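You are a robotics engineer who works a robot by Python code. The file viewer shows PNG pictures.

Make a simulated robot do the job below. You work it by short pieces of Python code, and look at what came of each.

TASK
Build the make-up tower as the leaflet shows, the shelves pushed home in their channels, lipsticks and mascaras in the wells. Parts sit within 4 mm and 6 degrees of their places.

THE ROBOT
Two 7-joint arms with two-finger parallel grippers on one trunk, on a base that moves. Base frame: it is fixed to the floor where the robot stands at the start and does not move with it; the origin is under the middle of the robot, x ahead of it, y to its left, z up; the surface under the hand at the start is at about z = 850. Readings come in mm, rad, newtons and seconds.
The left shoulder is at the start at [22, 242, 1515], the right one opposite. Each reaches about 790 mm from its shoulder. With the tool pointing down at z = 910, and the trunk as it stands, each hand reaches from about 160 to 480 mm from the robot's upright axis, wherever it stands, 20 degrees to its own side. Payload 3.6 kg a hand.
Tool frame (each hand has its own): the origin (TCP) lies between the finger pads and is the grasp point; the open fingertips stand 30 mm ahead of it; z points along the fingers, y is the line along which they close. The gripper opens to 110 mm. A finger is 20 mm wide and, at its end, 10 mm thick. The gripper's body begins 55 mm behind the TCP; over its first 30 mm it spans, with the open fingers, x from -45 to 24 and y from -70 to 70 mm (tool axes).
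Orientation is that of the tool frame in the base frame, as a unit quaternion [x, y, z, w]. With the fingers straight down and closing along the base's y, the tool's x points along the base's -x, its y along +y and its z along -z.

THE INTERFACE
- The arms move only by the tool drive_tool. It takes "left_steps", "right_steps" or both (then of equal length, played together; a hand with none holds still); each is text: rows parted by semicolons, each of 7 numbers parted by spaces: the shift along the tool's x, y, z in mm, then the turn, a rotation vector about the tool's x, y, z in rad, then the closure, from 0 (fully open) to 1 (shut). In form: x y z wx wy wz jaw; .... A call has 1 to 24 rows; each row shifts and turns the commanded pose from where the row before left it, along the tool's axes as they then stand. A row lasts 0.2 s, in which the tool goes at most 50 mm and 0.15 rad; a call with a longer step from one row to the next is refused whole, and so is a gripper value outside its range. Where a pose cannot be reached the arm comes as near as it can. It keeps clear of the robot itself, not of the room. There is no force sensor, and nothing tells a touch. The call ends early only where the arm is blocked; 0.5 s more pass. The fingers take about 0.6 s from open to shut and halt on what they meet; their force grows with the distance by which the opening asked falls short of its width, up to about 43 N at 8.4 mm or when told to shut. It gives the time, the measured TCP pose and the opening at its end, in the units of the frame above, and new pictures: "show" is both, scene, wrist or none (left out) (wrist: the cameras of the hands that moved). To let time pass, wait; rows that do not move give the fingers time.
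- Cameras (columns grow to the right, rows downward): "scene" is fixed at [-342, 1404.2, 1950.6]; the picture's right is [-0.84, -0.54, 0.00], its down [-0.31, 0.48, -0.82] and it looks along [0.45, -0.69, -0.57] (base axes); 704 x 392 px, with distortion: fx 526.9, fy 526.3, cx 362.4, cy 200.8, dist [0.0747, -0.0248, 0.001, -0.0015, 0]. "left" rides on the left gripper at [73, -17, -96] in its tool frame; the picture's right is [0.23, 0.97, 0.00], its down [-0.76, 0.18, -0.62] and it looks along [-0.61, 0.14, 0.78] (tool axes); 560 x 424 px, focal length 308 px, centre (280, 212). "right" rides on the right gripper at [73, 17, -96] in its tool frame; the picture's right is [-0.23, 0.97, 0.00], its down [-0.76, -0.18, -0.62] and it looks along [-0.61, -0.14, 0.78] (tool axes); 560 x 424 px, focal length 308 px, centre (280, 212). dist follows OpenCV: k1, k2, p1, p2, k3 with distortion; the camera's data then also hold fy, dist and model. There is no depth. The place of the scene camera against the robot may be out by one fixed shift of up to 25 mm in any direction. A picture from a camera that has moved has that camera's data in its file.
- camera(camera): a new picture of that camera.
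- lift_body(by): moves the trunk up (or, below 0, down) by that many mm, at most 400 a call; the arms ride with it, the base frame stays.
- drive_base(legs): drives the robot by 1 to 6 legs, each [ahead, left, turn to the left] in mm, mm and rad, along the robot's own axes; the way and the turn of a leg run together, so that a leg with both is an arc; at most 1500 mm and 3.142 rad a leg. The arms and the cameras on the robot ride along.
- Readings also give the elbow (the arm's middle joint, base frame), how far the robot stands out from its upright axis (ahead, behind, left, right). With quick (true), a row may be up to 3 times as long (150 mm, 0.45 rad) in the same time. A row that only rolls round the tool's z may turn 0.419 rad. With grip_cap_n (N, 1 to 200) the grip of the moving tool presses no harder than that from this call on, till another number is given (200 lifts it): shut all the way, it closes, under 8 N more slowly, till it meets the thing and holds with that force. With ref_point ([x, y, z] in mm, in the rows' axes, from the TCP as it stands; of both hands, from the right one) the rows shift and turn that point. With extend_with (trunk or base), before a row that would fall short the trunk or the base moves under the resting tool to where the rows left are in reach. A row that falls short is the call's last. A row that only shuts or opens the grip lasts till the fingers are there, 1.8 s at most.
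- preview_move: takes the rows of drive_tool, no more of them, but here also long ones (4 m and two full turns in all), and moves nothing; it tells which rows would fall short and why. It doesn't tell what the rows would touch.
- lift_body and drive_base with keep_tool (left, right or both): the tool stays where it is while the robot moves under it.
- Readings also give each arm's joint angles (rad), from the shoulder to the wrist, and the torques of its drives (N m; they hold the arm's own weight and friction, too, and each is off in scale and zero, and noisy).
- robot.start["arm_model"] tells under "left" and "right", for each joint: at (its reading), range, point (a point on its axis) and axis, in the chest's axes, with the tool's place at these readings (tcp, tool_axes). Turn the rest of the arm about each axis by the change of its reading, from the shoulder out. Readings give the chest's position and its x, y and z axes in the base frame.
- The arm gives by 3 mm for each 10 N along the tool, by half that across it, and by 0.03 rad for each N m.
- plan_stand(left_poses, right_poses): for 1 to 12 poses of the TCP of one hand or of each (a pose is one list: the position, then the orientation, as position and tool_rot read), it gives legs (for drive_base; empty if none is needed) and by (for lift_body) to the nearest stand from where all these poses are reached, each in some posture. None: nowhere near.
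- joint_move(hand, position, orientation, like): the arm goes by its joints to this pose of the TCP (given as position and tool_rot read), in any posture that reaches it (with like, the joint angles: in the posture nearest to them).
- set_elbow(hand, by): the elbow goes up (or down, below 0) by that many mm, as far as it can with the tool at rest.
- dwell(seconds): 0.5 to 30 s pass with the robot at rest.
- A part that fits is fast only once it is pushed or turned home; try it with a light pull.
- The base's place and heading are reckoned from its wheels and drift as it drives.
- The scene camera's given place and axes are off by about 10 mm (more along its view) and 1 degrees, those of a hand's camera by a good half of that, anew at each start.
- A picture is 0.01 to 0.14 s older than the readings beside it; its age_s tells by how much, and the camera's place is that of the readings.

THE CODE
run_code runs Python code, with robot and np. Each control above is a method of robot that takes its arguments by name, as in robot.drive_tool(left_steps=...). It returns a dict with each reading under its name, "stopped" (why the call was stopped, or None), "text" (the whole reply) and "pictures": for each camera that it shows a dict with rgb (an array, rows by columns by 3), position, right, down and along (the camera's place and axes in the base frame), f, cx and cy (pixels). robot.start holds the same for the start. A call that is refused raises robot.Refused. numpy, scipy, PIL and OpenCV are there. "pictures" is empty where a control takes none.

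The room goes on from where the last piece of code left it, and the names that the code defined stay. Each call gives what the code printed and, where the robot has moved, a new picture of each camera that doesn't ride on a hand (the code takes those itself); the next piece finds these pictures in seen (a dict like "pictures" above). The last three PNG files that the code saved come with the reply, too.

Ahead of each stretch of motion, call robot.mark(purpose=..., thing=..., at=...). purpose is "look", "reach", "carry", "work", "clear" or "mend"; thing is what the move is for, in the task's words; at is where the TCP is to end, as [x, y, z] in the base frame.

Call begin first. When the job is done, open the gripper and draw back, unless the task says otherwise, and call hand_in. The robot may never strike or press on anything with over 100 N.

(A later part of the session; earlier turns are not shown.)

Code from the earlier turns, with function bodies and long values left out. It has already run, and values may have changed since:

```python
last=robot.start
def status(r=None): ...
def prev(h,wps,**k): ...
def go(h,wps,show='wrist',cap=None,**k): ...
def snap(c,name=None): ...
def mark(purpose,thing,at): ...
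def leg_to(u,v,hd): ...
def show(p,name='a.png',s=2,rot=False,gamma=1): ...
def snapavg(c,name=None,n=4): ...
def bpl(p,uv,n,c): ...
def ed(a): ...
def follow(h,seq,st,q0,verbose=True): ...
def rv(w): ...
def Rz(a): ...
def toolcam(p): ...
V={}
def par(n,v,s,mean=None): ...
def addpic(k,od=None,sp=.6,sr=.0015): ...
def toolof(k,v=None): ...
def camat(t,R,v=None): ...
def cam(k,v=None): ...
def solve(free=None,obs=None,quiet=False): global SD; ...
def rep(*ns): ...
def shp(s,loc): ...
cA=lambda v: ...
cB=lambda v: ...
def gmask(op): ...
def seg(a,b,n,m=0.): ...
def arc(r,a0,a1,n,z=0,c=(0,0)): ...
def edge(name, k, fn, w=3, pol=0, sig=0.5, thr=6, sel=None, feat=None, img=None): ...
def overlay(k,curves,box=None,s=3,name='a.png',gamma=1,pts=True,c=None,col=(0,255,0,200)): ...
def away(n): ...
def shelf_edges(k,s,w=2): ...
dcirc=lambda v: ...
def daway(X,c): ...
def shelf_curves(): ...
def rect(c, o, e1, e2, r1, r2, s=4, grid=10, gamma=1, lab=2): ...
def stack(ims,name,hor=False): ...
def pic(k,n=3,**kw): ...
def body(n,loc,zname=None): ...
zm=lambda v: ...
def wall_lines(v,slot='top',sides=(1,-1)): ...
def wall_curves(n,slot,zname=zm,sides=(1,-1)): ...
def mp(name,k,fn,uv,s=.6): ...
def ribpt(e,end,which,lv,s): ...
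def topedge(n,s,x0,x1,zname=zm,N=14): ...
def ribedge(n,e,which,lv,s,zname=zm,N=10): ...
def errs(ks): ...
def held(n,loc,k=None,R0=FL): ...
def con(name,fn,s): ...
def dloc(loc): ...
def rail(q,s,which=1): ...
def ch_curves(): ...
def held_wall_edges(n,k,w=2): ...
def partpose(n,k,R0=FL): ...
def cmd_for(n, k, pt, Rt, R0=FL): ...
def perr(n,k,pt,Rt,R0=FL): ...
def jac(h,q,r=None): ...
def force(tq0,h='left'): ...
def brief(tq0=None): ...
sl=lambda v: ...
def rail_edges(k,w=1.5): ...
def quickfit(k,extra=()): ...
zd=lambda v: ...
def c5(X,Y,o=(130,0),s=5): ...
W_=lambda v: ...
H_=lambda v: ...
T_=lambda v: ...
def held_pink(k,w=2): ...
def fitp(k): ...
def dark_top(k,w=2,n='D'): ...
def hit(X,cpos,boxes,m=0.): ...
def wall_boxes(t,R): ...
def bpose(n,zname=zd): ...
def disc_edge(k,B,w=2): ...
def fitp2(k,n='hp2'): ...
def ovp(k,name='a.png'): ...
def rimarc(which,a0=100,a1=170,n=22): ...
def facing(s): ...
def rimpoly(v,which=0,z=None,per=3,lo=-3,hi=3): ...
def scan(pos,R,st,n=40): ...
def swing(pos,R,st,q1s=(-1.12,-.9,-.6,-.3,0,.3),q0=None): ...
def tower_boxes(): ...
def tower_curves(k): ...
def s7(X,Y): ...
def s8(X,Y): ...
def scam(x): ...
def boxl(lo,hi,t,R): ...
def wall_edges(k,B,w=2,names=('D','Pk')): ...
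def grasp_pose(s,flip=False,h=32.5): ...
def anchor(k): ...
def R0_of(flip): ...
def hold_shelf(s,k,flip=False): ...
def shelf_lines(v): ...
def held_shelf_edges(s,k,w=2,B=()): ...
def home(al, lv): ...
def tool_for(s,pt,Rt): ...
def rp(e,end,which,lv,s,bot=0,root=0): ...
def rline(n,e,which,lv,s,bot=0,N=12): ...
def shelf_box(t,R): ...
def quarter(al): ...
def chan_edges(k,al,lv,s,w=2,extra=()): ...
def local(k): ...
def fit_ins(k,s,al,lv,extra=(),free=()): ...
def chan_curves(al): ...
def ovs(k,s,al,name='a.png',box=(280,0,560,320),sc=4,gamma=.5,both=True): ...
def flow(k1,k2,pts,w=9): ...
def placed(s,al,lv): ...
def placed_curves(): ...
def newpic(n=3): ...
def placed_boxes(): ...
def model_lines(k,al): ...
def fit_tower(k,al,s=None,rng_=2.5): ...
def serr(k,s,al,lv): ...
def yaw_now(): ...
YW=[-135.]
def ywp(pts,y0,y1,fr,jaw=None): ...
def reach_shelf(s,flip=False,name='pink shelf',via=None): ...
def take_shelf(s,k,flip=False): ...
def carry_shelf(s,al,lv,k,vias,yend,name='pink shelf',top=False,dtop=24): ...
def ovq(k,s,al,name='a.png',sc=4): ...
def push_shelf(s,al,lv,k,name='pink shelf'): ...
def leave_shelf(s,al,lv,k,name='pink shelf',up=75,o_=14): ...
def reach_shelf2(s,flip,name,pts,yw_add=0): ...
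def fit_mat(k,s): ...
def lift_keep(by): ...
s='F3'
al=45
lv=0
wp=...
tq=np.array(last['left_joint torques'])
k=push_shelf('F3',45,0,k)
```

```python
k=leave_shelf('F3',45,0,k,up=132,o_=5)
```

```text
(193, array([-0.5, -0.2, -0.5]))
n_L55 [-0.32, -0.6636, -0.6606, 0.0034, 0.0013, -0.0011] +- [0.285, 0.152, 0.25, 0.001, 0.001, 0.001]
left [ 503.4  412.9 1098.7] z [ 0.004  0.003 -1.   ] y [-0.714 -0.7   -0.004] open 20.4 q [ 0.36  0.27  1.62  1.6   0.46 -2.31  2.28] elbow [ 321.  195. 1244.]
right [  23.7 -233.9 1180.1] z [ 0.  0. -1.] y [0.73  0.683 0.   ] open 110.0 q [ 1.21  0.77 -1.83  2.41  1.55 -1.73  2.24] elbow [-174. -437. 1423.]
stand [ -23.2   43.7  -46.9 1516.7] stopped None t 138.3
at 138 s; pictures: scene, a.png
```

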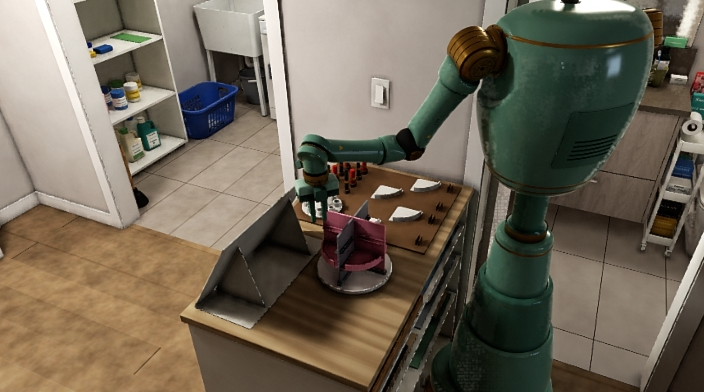

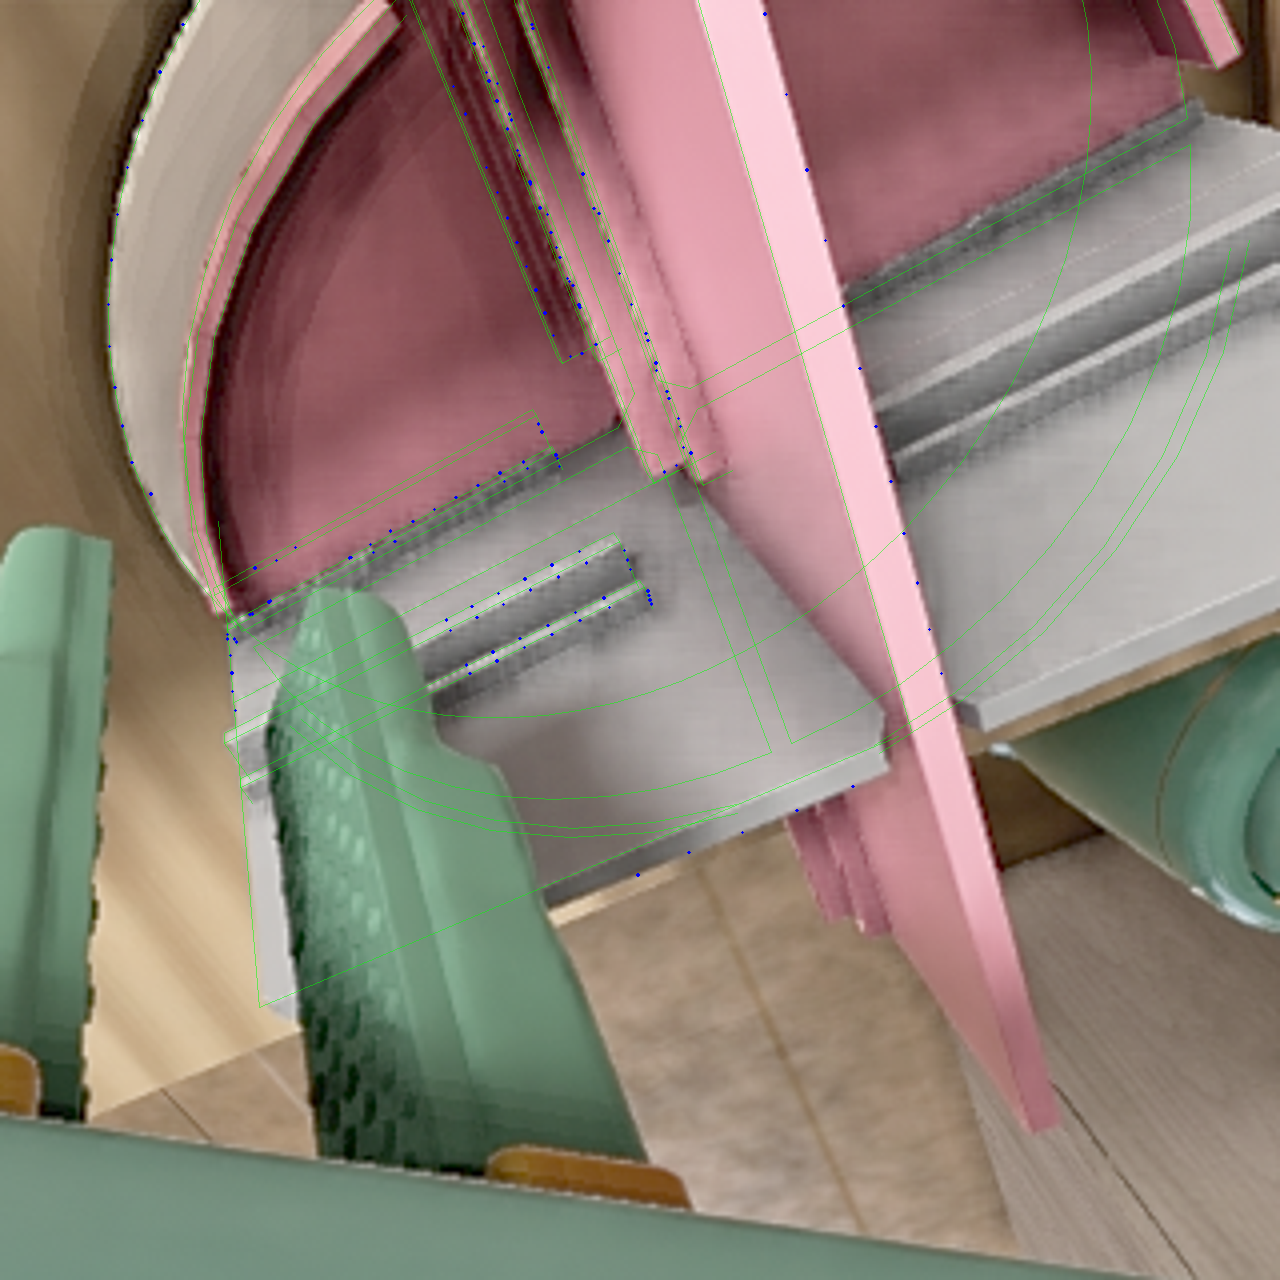

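```python
k=reach_shelf2('F0',True,'white shelf',[(500,300,1104),(486,175,1060)])
```

```text
15 rows: every row is in reach
left [478.6 146.  931.7] z [-0.003  0.003 -1.   ] y [-0.699  0.715  0.004] open 21.3 q [ 0.01  0.02  0.66  1.36  0.5  -1.66  1.43] elbow [ 205.  187. 1203.]
right [  23.6 -234.1 1180.1] z [ 0.  0. -1.] y [0.732 0.682 0.   ] open 110.0 q [ 1.21  0.78 -1.83  2.41  1.54 -1.73  2.24] elbow [-174. -437. 1423.]
stand [ -23.2   43.7  -46.9 1517.2] stopped None t 141.4
L56 [478. 146. 930.] [0.58 0.2  1.25] [ 2.2  3.1 -1. ]
n_L56 [-0.4106, -0.2456, -0.2376, -0.0001, 0.0003, -0.0002] +- [0.341, 0.129, 0.52, 0.001, 0.001, 0.001]
at 141 s; pictures: scene, a.png
```

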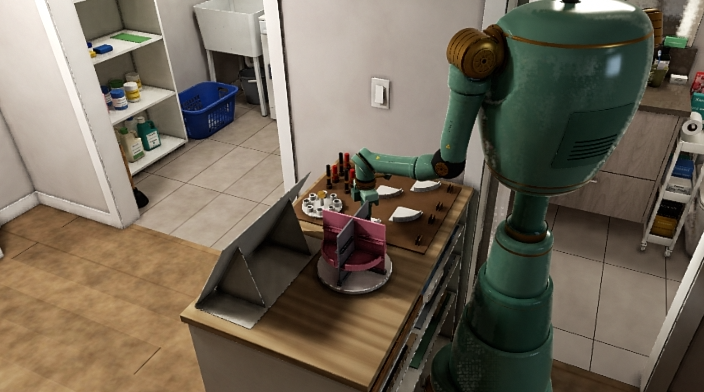

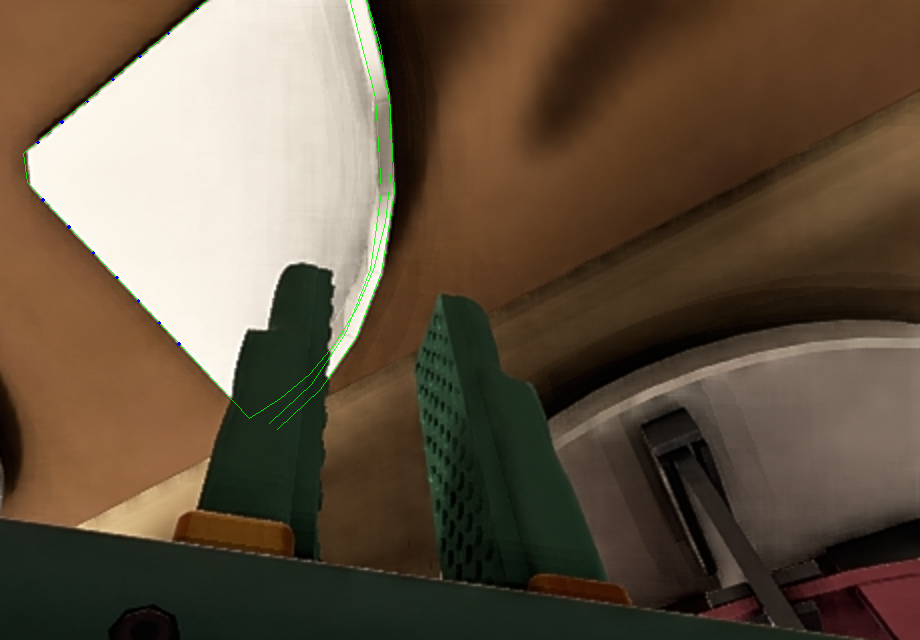

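```python
k=take_shelf('F0',k,True)
pt,Rt,out=home(45,1); tt,RR=tool_for('F0',pt,Rt); print(tt,out,RR[:,0],RR[:,1])
```

```text
at [476.6 145.5 892.3] lag [-0.9 -0.2  0.4] open 3.2 F None None
hF0 [-0.538, -91.989, 33.193, -0.003, -0.0, 0.003] +- [0.411, 0.456, 0.746, 0.005, 0.005, 0.002]
n_L57 [-0.0, 0.0, -0.0, -0.0, 0.0, -0.0] +- [0.6, 0.6, 0.6, 0.002, 0.002, 0.002]
L57 [478. 146. 892.] [-0.36  0.69  0.3 ] [-3.3 -1.7 -0.6]
[ 497.96077724  408.91190462 1026.05456494] [0.71190906 0.70227166 0.        ] [-7.04193123e-01  7.10008403e-01  3.36171444e-04] [ 0.71000518  0.70419121 -0.00271601]
at 143 s; pictures: scene, b.png
```

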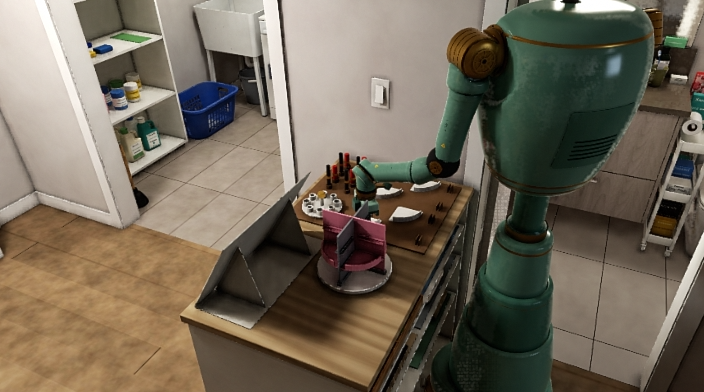

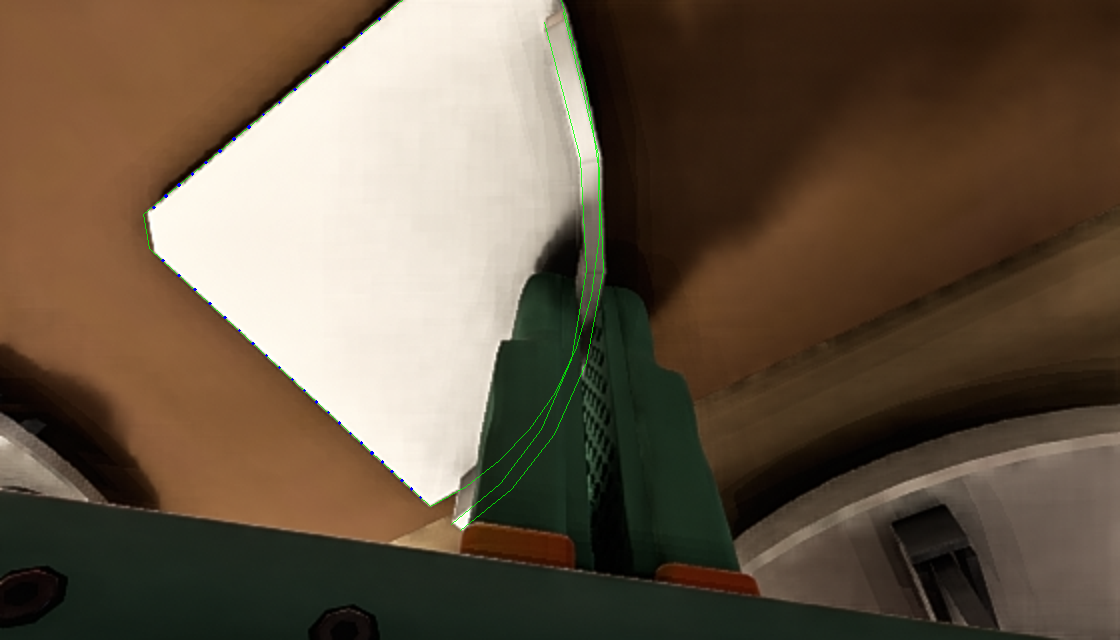

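```python
k=carry_shelf('F0',45,1,k,[((481,160,1060),35),((490,240,1114),15),((503,340,1114),-20)],-45,name='white shelf',top=True,dtop=19)
```

```text
20 rows: every row is in reach
left [ 505.7  416.2 1028.8] z [ 0.003  0.001 -1.   ] y [0.707 0.708 0.003] open 3.1 q [-0.3   0.4   1.06  1.37  1.07 -1.9  -0.39] elbow [ 229.  340. 1245.]
right [  23.6 -233.9 1180.2] z [ 0.  0. -1.] y [0.732 0.682 0.   ] open 110.0 q [ 1.21  0.77 -1.83  2.41  1.55 -1.73  2.24] elbow [-174. -437. 1423.]
stand [ -23.2   43.7  -46.9 1515.6] stopped None t 147.4
(61, array([-0.8, -0.5, -0.8]))
L58 out 10.20 side -0.62 up 2.13 | roll -3.3 pitch -4.5 yaw 2.4 mrad | n [-0.76 -0.1  -0.43]
L58 [ 506.  417. 1029.] [-0.38 -0.96 -0.49] [ 0.8 -5.5  2.4]
at 147 s; pictures: scene, a.png
```

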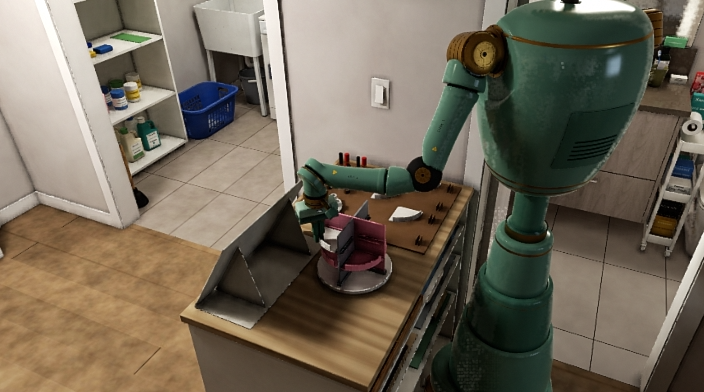

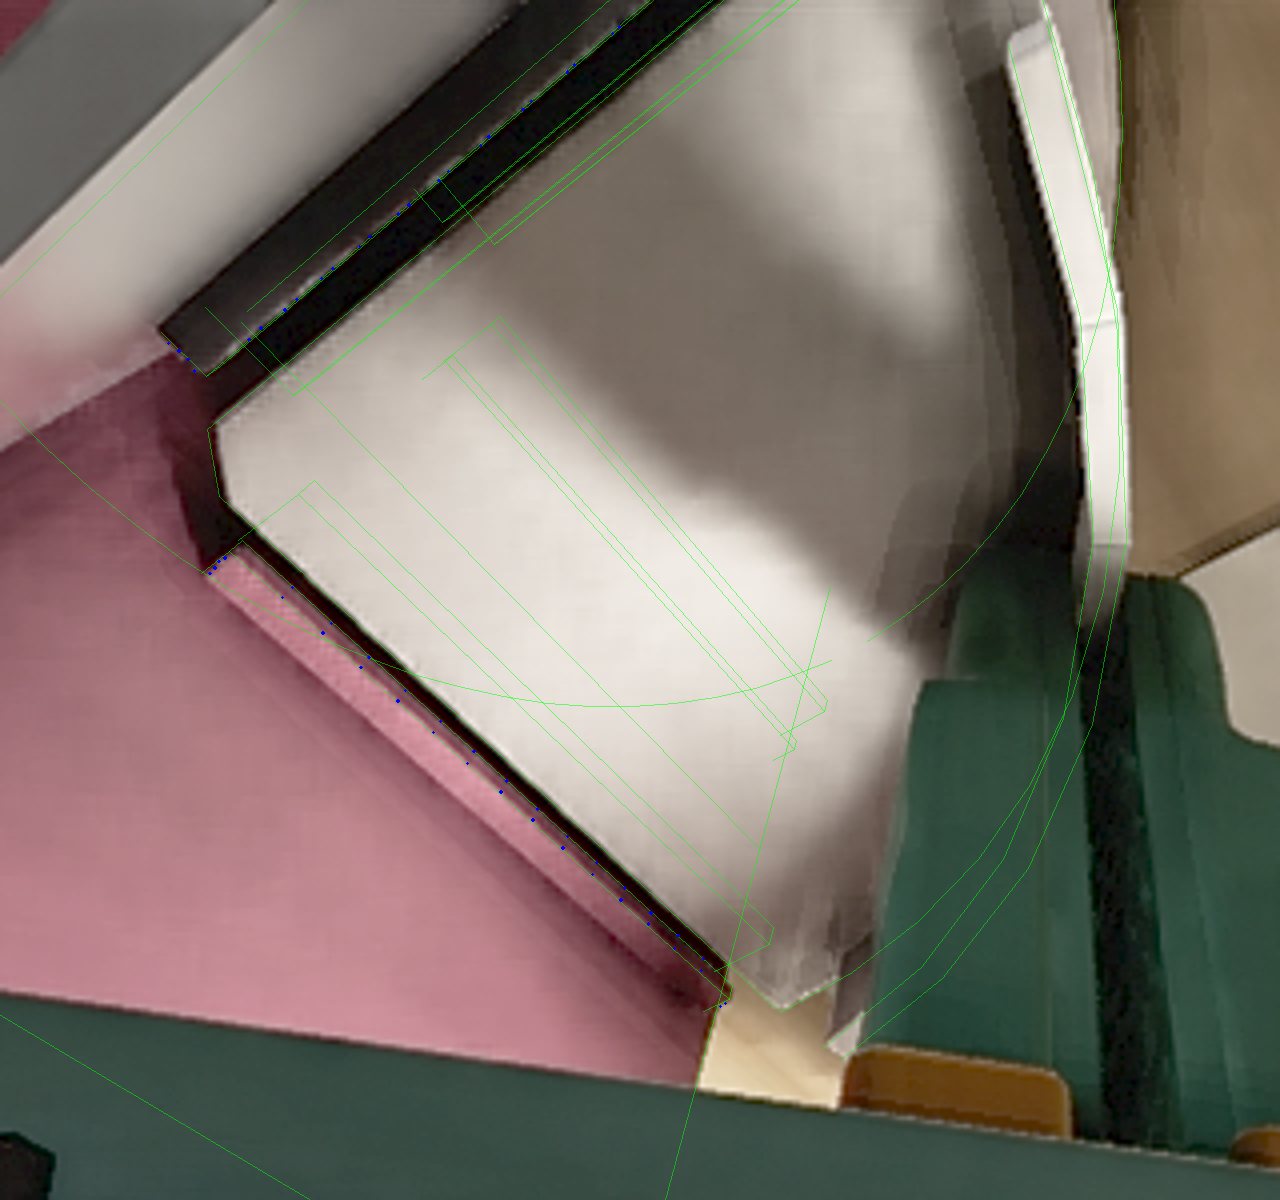

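```python
k=push_shelf('F0',45,1,k,'white shelf')
```

```text
at [ 497.3  409.3 1027.2] lag [-0.   1.1  1.6] open 3.2 F [ 0.8  1.5 -0.9] None
(66, array([ 1.5, -0.5, -0.5]))
L59 out -0.29 side -0.45 up 0.17 | roll 2.8 pitch 8.5 yaw -5.8 mrad | n [ 1.35 -0.54 -0.81]
at 149 s; pictures: scene, a.png
```

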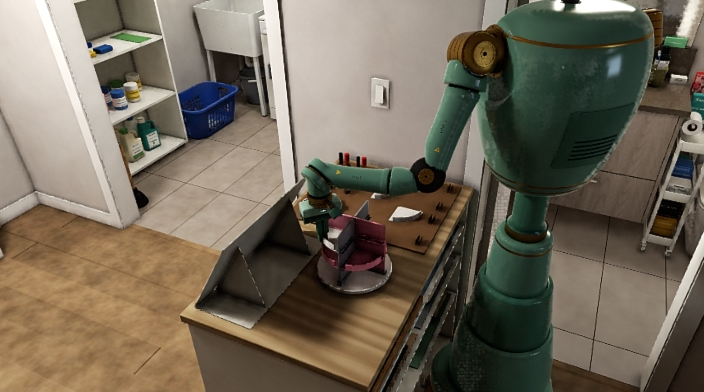

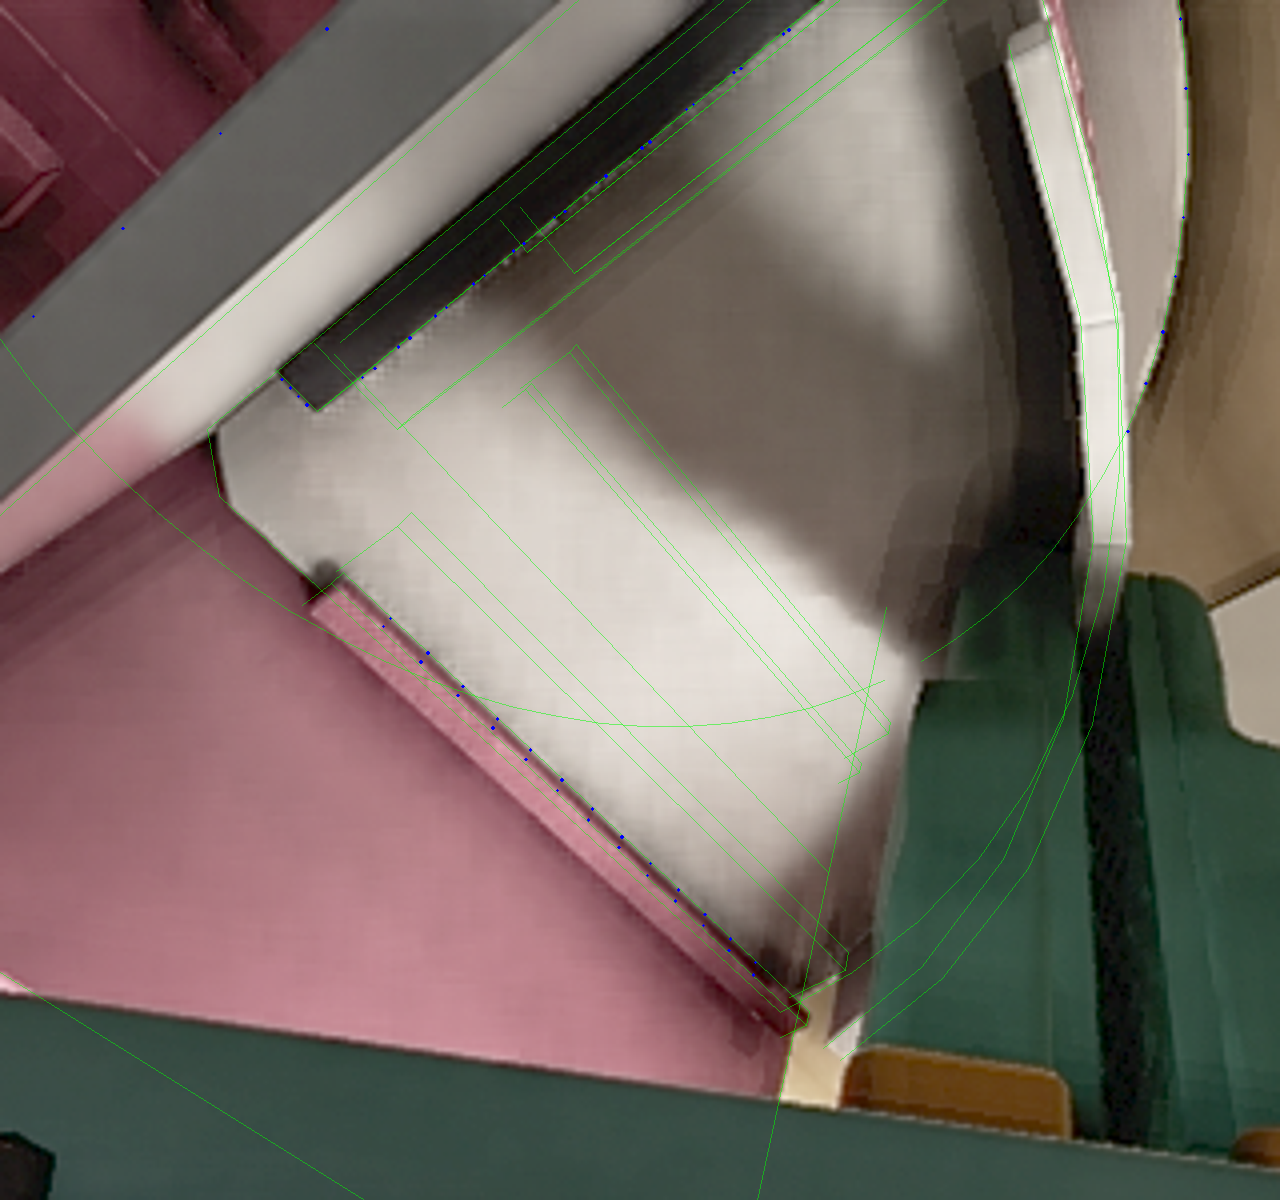

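```python
k=leave_shelf('F0',45,1,k,'white shelf',up=74,o_=4)
```

```text
(87, array([ 0.1, -0.2, -0.5]))
n_L60 [0.2054, -0.2313, -0.4977, -0.0, 0.0011, 0.0002] +- [0.143, 0.285, 0.293, 0.001, 0.001, 0.001]
left [ 502.   413.6 1099.1] z [-0.007 -0.005 -1.   ] y [ 0.712  0.702 -0.009] open 20.1 q [-0.31  0.4   1.14  1.61  1.3  -2.28 -0.16] elbow [ 227.  347. 1247.]
right [  23.6 -233.8 1180.1] z [ 0.002 -0.001 -1.   ] y [0.73  0.683 0.001] open 110.0 q [ 1.21  0.77 -1.83  2.41  1.55 -1.73  2.24] elbow [-173. -436. 1424.]
stand [ -23.2   43.7  -46.9 1515.9] stopped None t 150.7
at 151 s; pictures: scene, a.png
```

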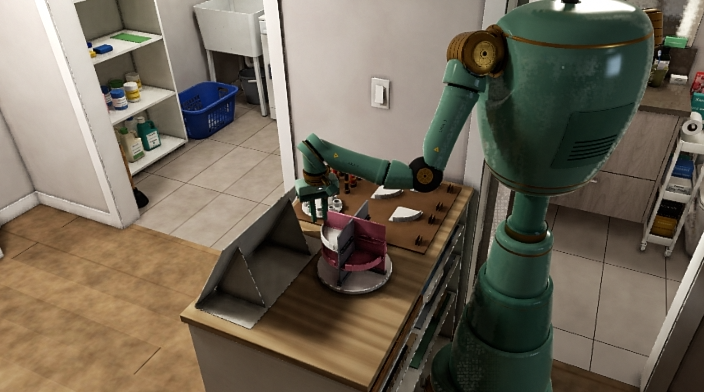

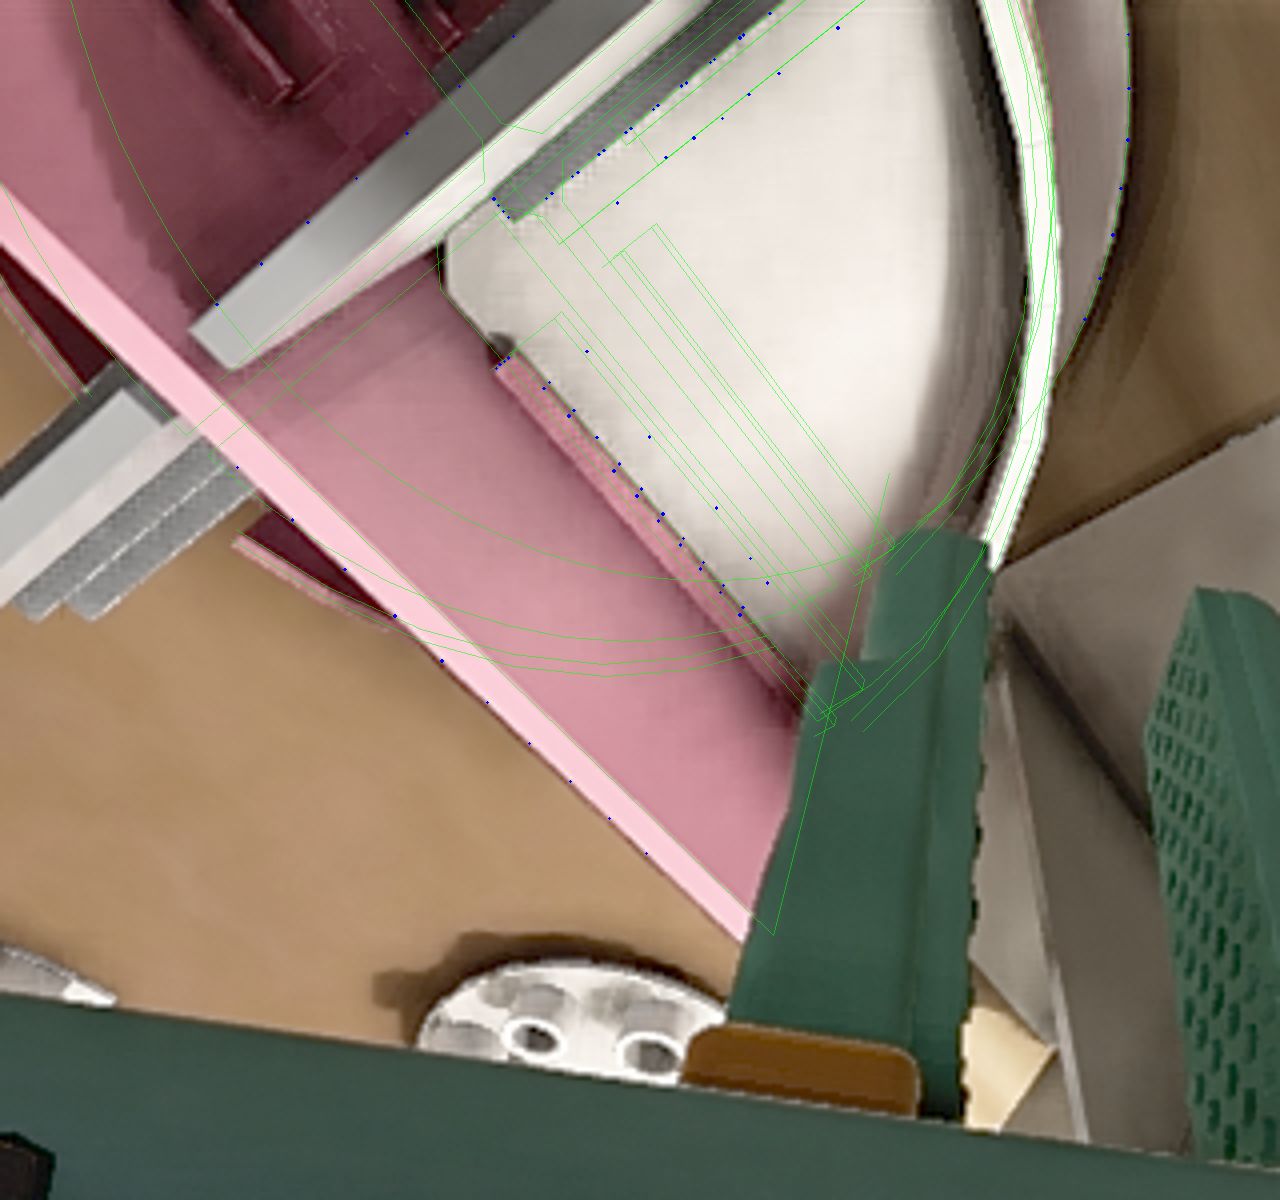

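```python
k=reach_shelf2('N1',False,'white shelf',[(450,280,1104),(390,125,1055)])
```

```text
15 rows: every row is in reach
left [361.2  40.8 930. ] z [ 0.001  0.003 -1.   ] y [ 0.701 -0.713 -0.001] open 22.5 q [-0.2   0.2  -0.1   1.58  0.66 -1.62 -0.96] elbow [ 192.  257. 1209.]
right [  23.5 -233.9 1180.1] z [-0.001 -0.002 -1.   ] y [ 0.732  0.682 -0.002] open 110.0 q [ 1.21  0.78 -1.83  2.41  1.55 -1.73  2.24] elbow [-173. -436. 1424.]
stand [ -23.2   43.7  -46.9 1515.4] stopped None t 153.9
L61 [361.  42. 930.] [ 0.43 -1.06 -0.38] [ 2.6 -0.2  1.2]
n_L61 [0.5849, 0.1244, -0.2294, 0.0006, 0.0004, -0.0004] +- [0.121, 0.116, 0.283, 0.001, 0.001, 0.001]
at 154 s; pictures: scene, a.png
```

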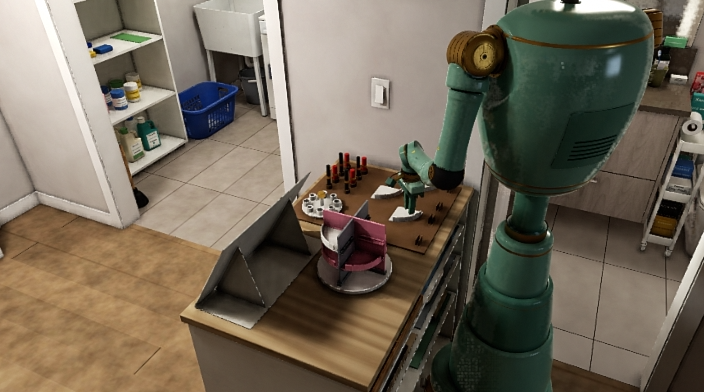

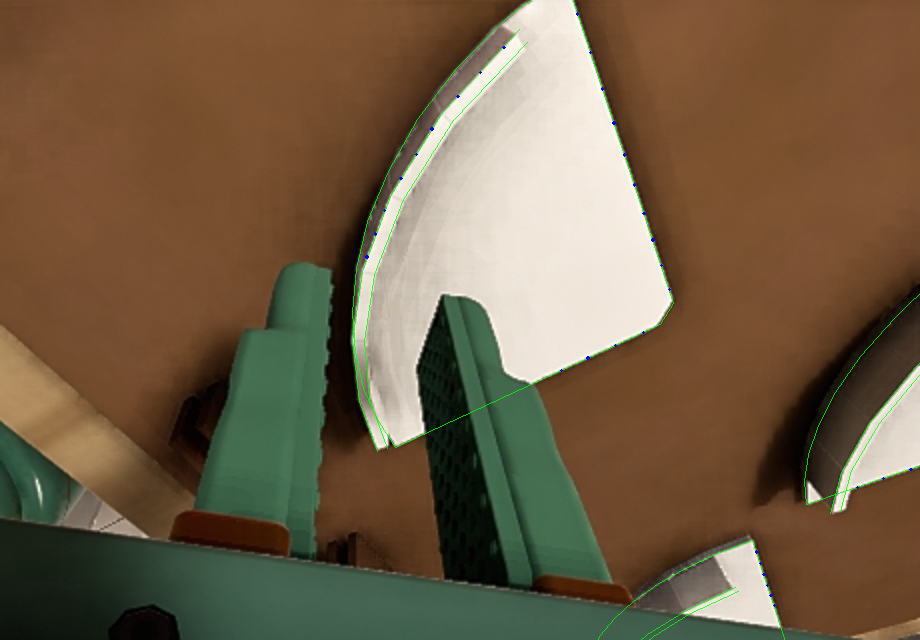

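```python
def good(s):
    a=V['h'+s]; ok=abs(a[0])<1.5 and abs(abs(a[1])-92)<1 and abs(a[2]-32.7)<1.3 and np.abs(a[3:]).max()<.02 and 2.7<last['left_opening']<3.8
    if not ok: print('grip off',a)
    return ok
k=take_shelf('N1',k)
if good('N1'): k=carry_shelf('N1',135,1,k,[((358,110,1060),-135),((352,215,1114),-135)],-135,name='white shelf',top=True,dtop=19)
```

```text
at [361.9  41.5 892.5] lag [ 0.6 -0.4  0.6] open 3.5 F None None
hN1 [-0.01, 92.077, 32.612, -0.002, 0.001, -0.013] +- [0.187, 0.28, 0.295, 0.005, 0.005, 0.002]
n_L62 [-0.0, -0.0, -0.0, 0.0, -0.0, -0.0] +- [0.6, 0.6, 0.6, 0.002, 0.002, 0.002]
L62 [361.  42. 892.] [ 0.54 -0.04  0.35] [ 1.9 -0.6  1.6]
17 rows: every row is in reach
left [ 357.2  417.9 1027.8] z [-0.001  0.002 -1.   ] y [ 0.697 -0.717 -0.002] open 3.4 q [-0.74  0.1   0.99  1.81  1.19 -1.73 -1.93] elbow [  77.  374. 1279.]
right [  23.5 -233.9 1180.1] z [-0.001 -0.002 -1.   ] y [ 0.732  0.682 -0.002] open 110.0 q [ 1.21  0.78 -1.83  2.41  1.55 -1.73  2.24] elbow [-173. -436. 1424.]
stand [ -23.2   43.7  -46.9 1515.9] stopped None t 159.5
(55, array([ 0.5, -0.5, -0.2]))
L63 out 10.49 side -0.39 up 2.15 | roll 0.5 pitch -2.5 yaw 3.8 mrad | n [0.36 0.27 0.72]
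L63 [ 357.  418. 1029.] [ 0.59 -0.24 -0.55] [1.4 2.1 3.8]
at 159 s; pictures: scene, b.png, a.png
```

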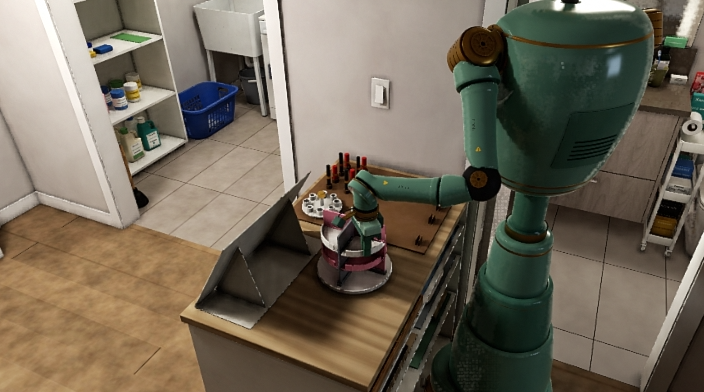

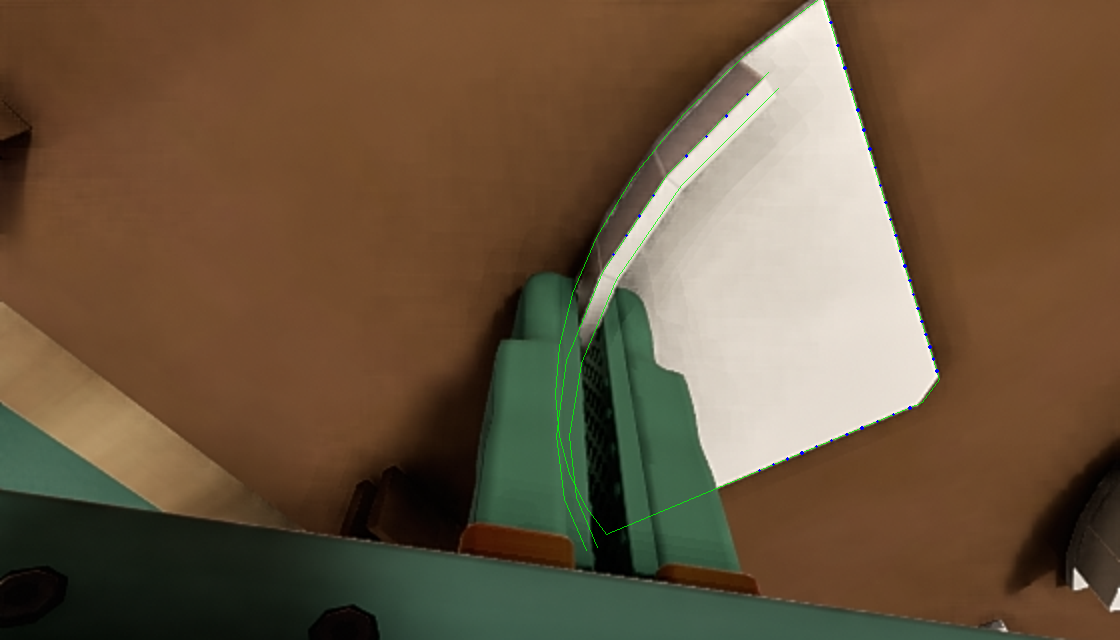

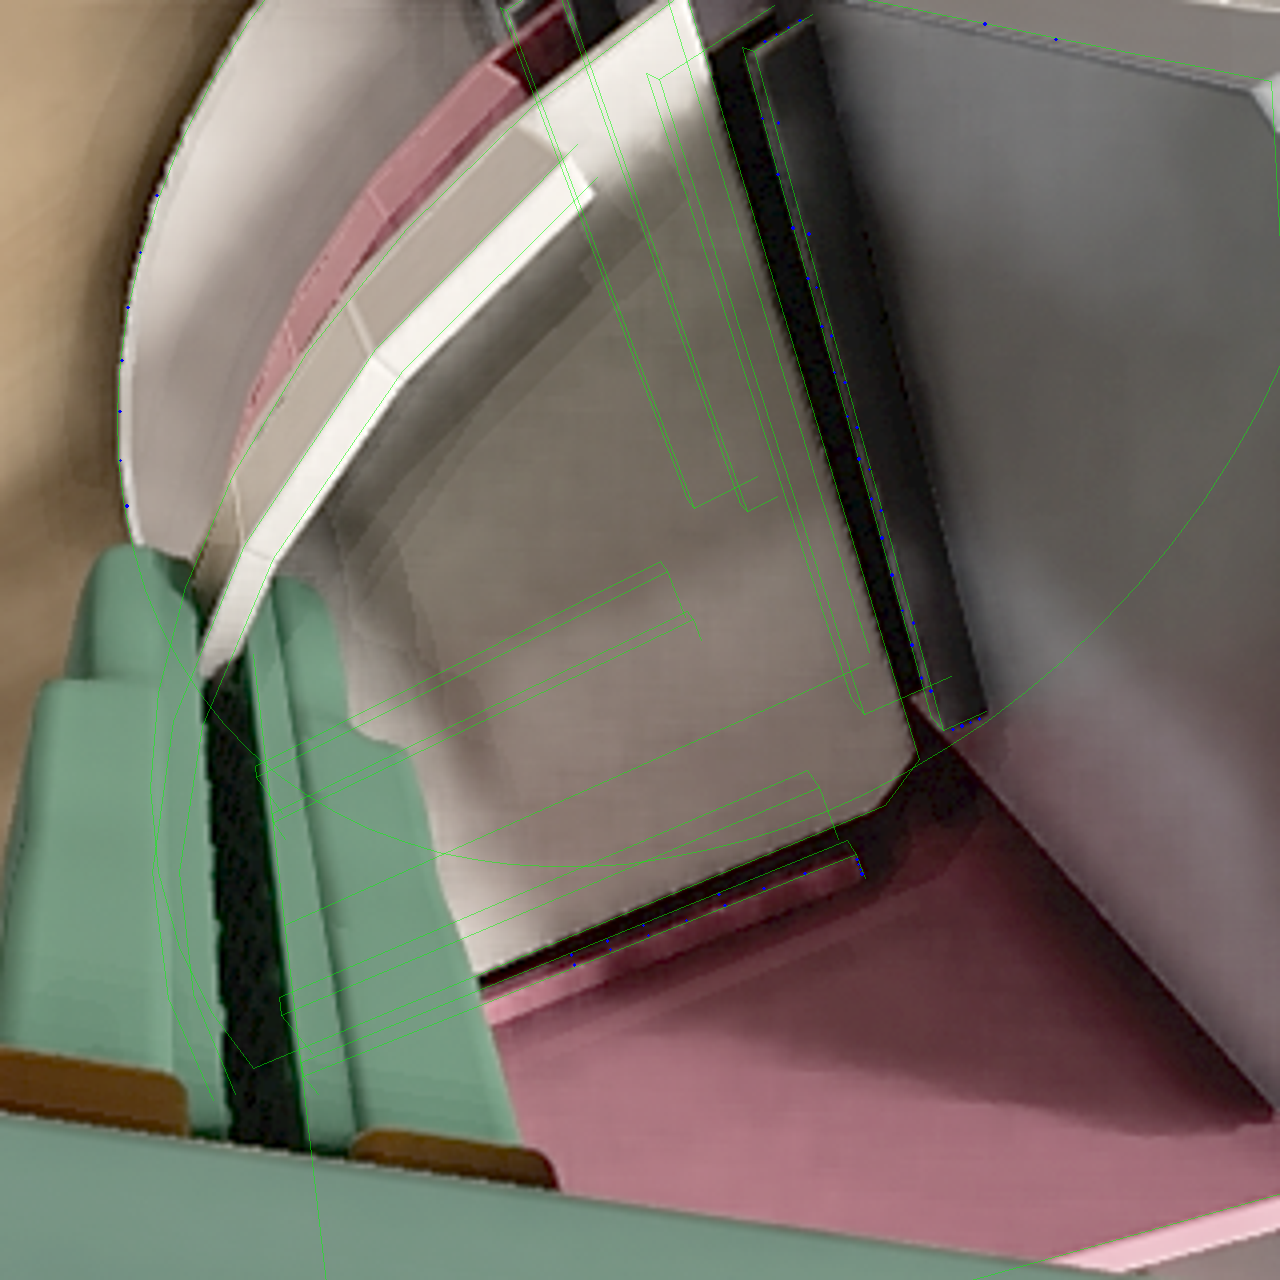

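```python
k=push_shelf('N1',135,1,k,'white shelf')
```

```text
at [ 364.2  409.4 1026.2] lag [-0.7  0.   0.8] open 3.4 F [ 2.   1.3 -5.2] None
(61, array([ 0.8, -0.2,  0.1]))
L64 out -0.20 side 0.07 up 0.76 | roll -0.7 pitch 1.4 yaw -3.4 mrad | n [0.69 0.46 0.65]
at 161 s; pictures: scene, a.png
```

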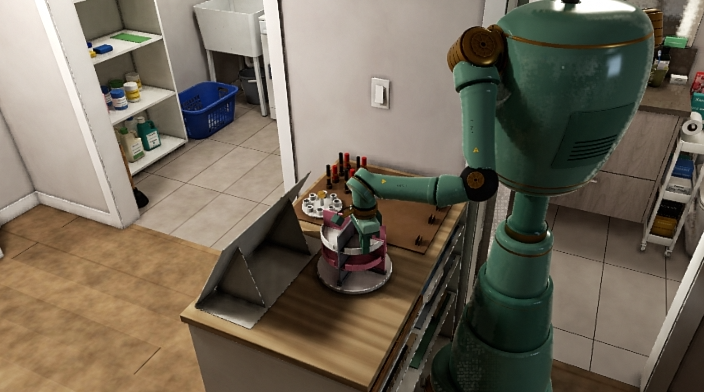

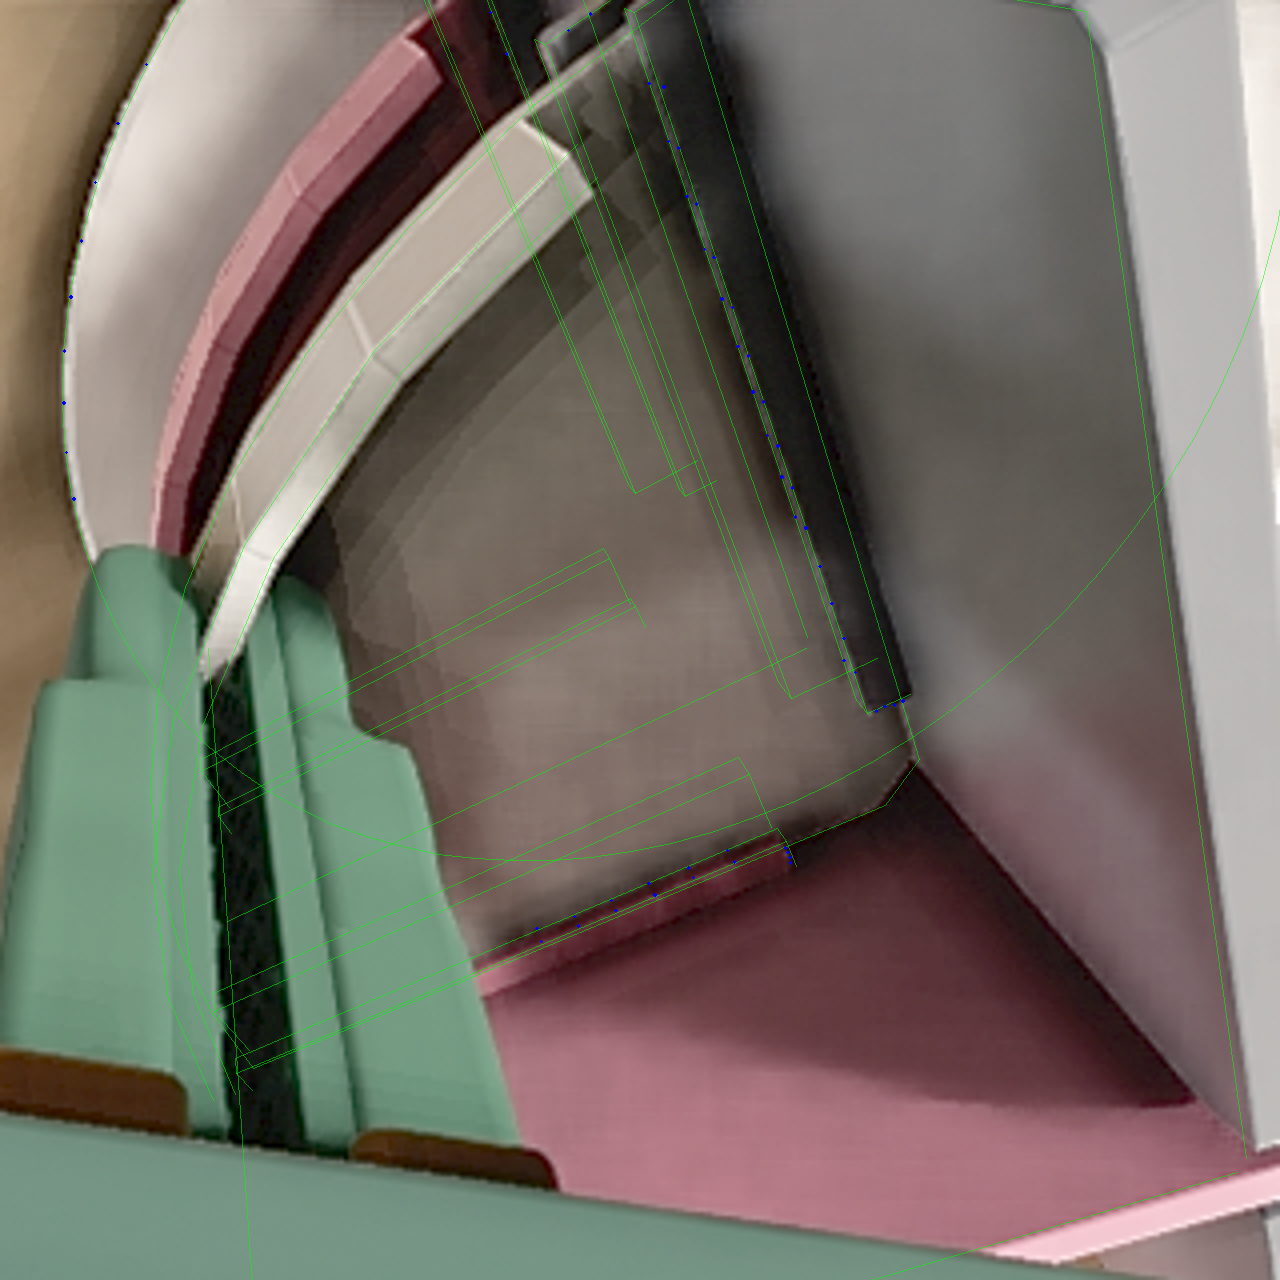

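```python
k=leave_shelf('N1',135,1,k,'white shelf',up=74,o_=4)
import shutil; shutil.copy('a.png','c.png')
k=reach_shelf2('N3',False,'white shelf',[(360,290,1104),(359,100,1070)])
```

```text
(93, array([-0.2,  0.5, -0.2]))
n_L65 [0.0255, 0.3822, -0.2539, 0.0005, 0.0014, -0.0005] +- [0.16, 0.3, 0.269, 0.001, 0.001, 0.001]
left [ 361.2  413.3 1099.5] z [ 0.002  0.001 -1.   ] y [ 0.691 -0.723  0.001] open 20.0 q [-0.85  0.15  1.05  2.02  1.41 -1.94 -1.72] elbow [  72.  401. 1304.]
right [  23.5 -233.7 1180.4] z [-0.001 -0.002 -1.   ] y [ 0.73   0.683 -0.002] open 110.0 q [ 1.21  0.77 -1.83  2.41  1.55 -1.73  2.24] elbow [-173. -436. 1424.]
stand [ -23.2   43.7  -46.9 1516.7] stopped None t 162.7
17 rows: every row is in reach
left [ 358.7 -168.7  932.5] z [-0.001 -0.004 -1.   ] y [ 0.699 -0.715  0.003] open 22.0 q [ 0.36 -0.08 -0.29  0.91  0.48 -1.51 -0.82] elbow [ 240.   70. 1239.]
right [  23.6 -234.3 1180. ] z [-0.001 -0.002 -1.   ] y [ 0.73   0.683 -0.002] open 110.0 q [ 1.21  0.77 -1.83  2.41  1.55 -1.73  2.24] elbow [-173. -436. 1424.]
stand [ -23.2   43.7  -46.9 1515.9] stopped None t 166.4
L66 [ 359. -168.  930.] [-0.62 -1.21  2.75] [-4.7  0.4  1.9]
n_L66 [-0.1723, -0.2742, 0.2436, -0.0005, 0.0003, 0.0] +- [0.134, 0.137, 0.295, 0.001, 0.001, 0.001]
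at 166 s; pictures: scene, c.png, a.png
```

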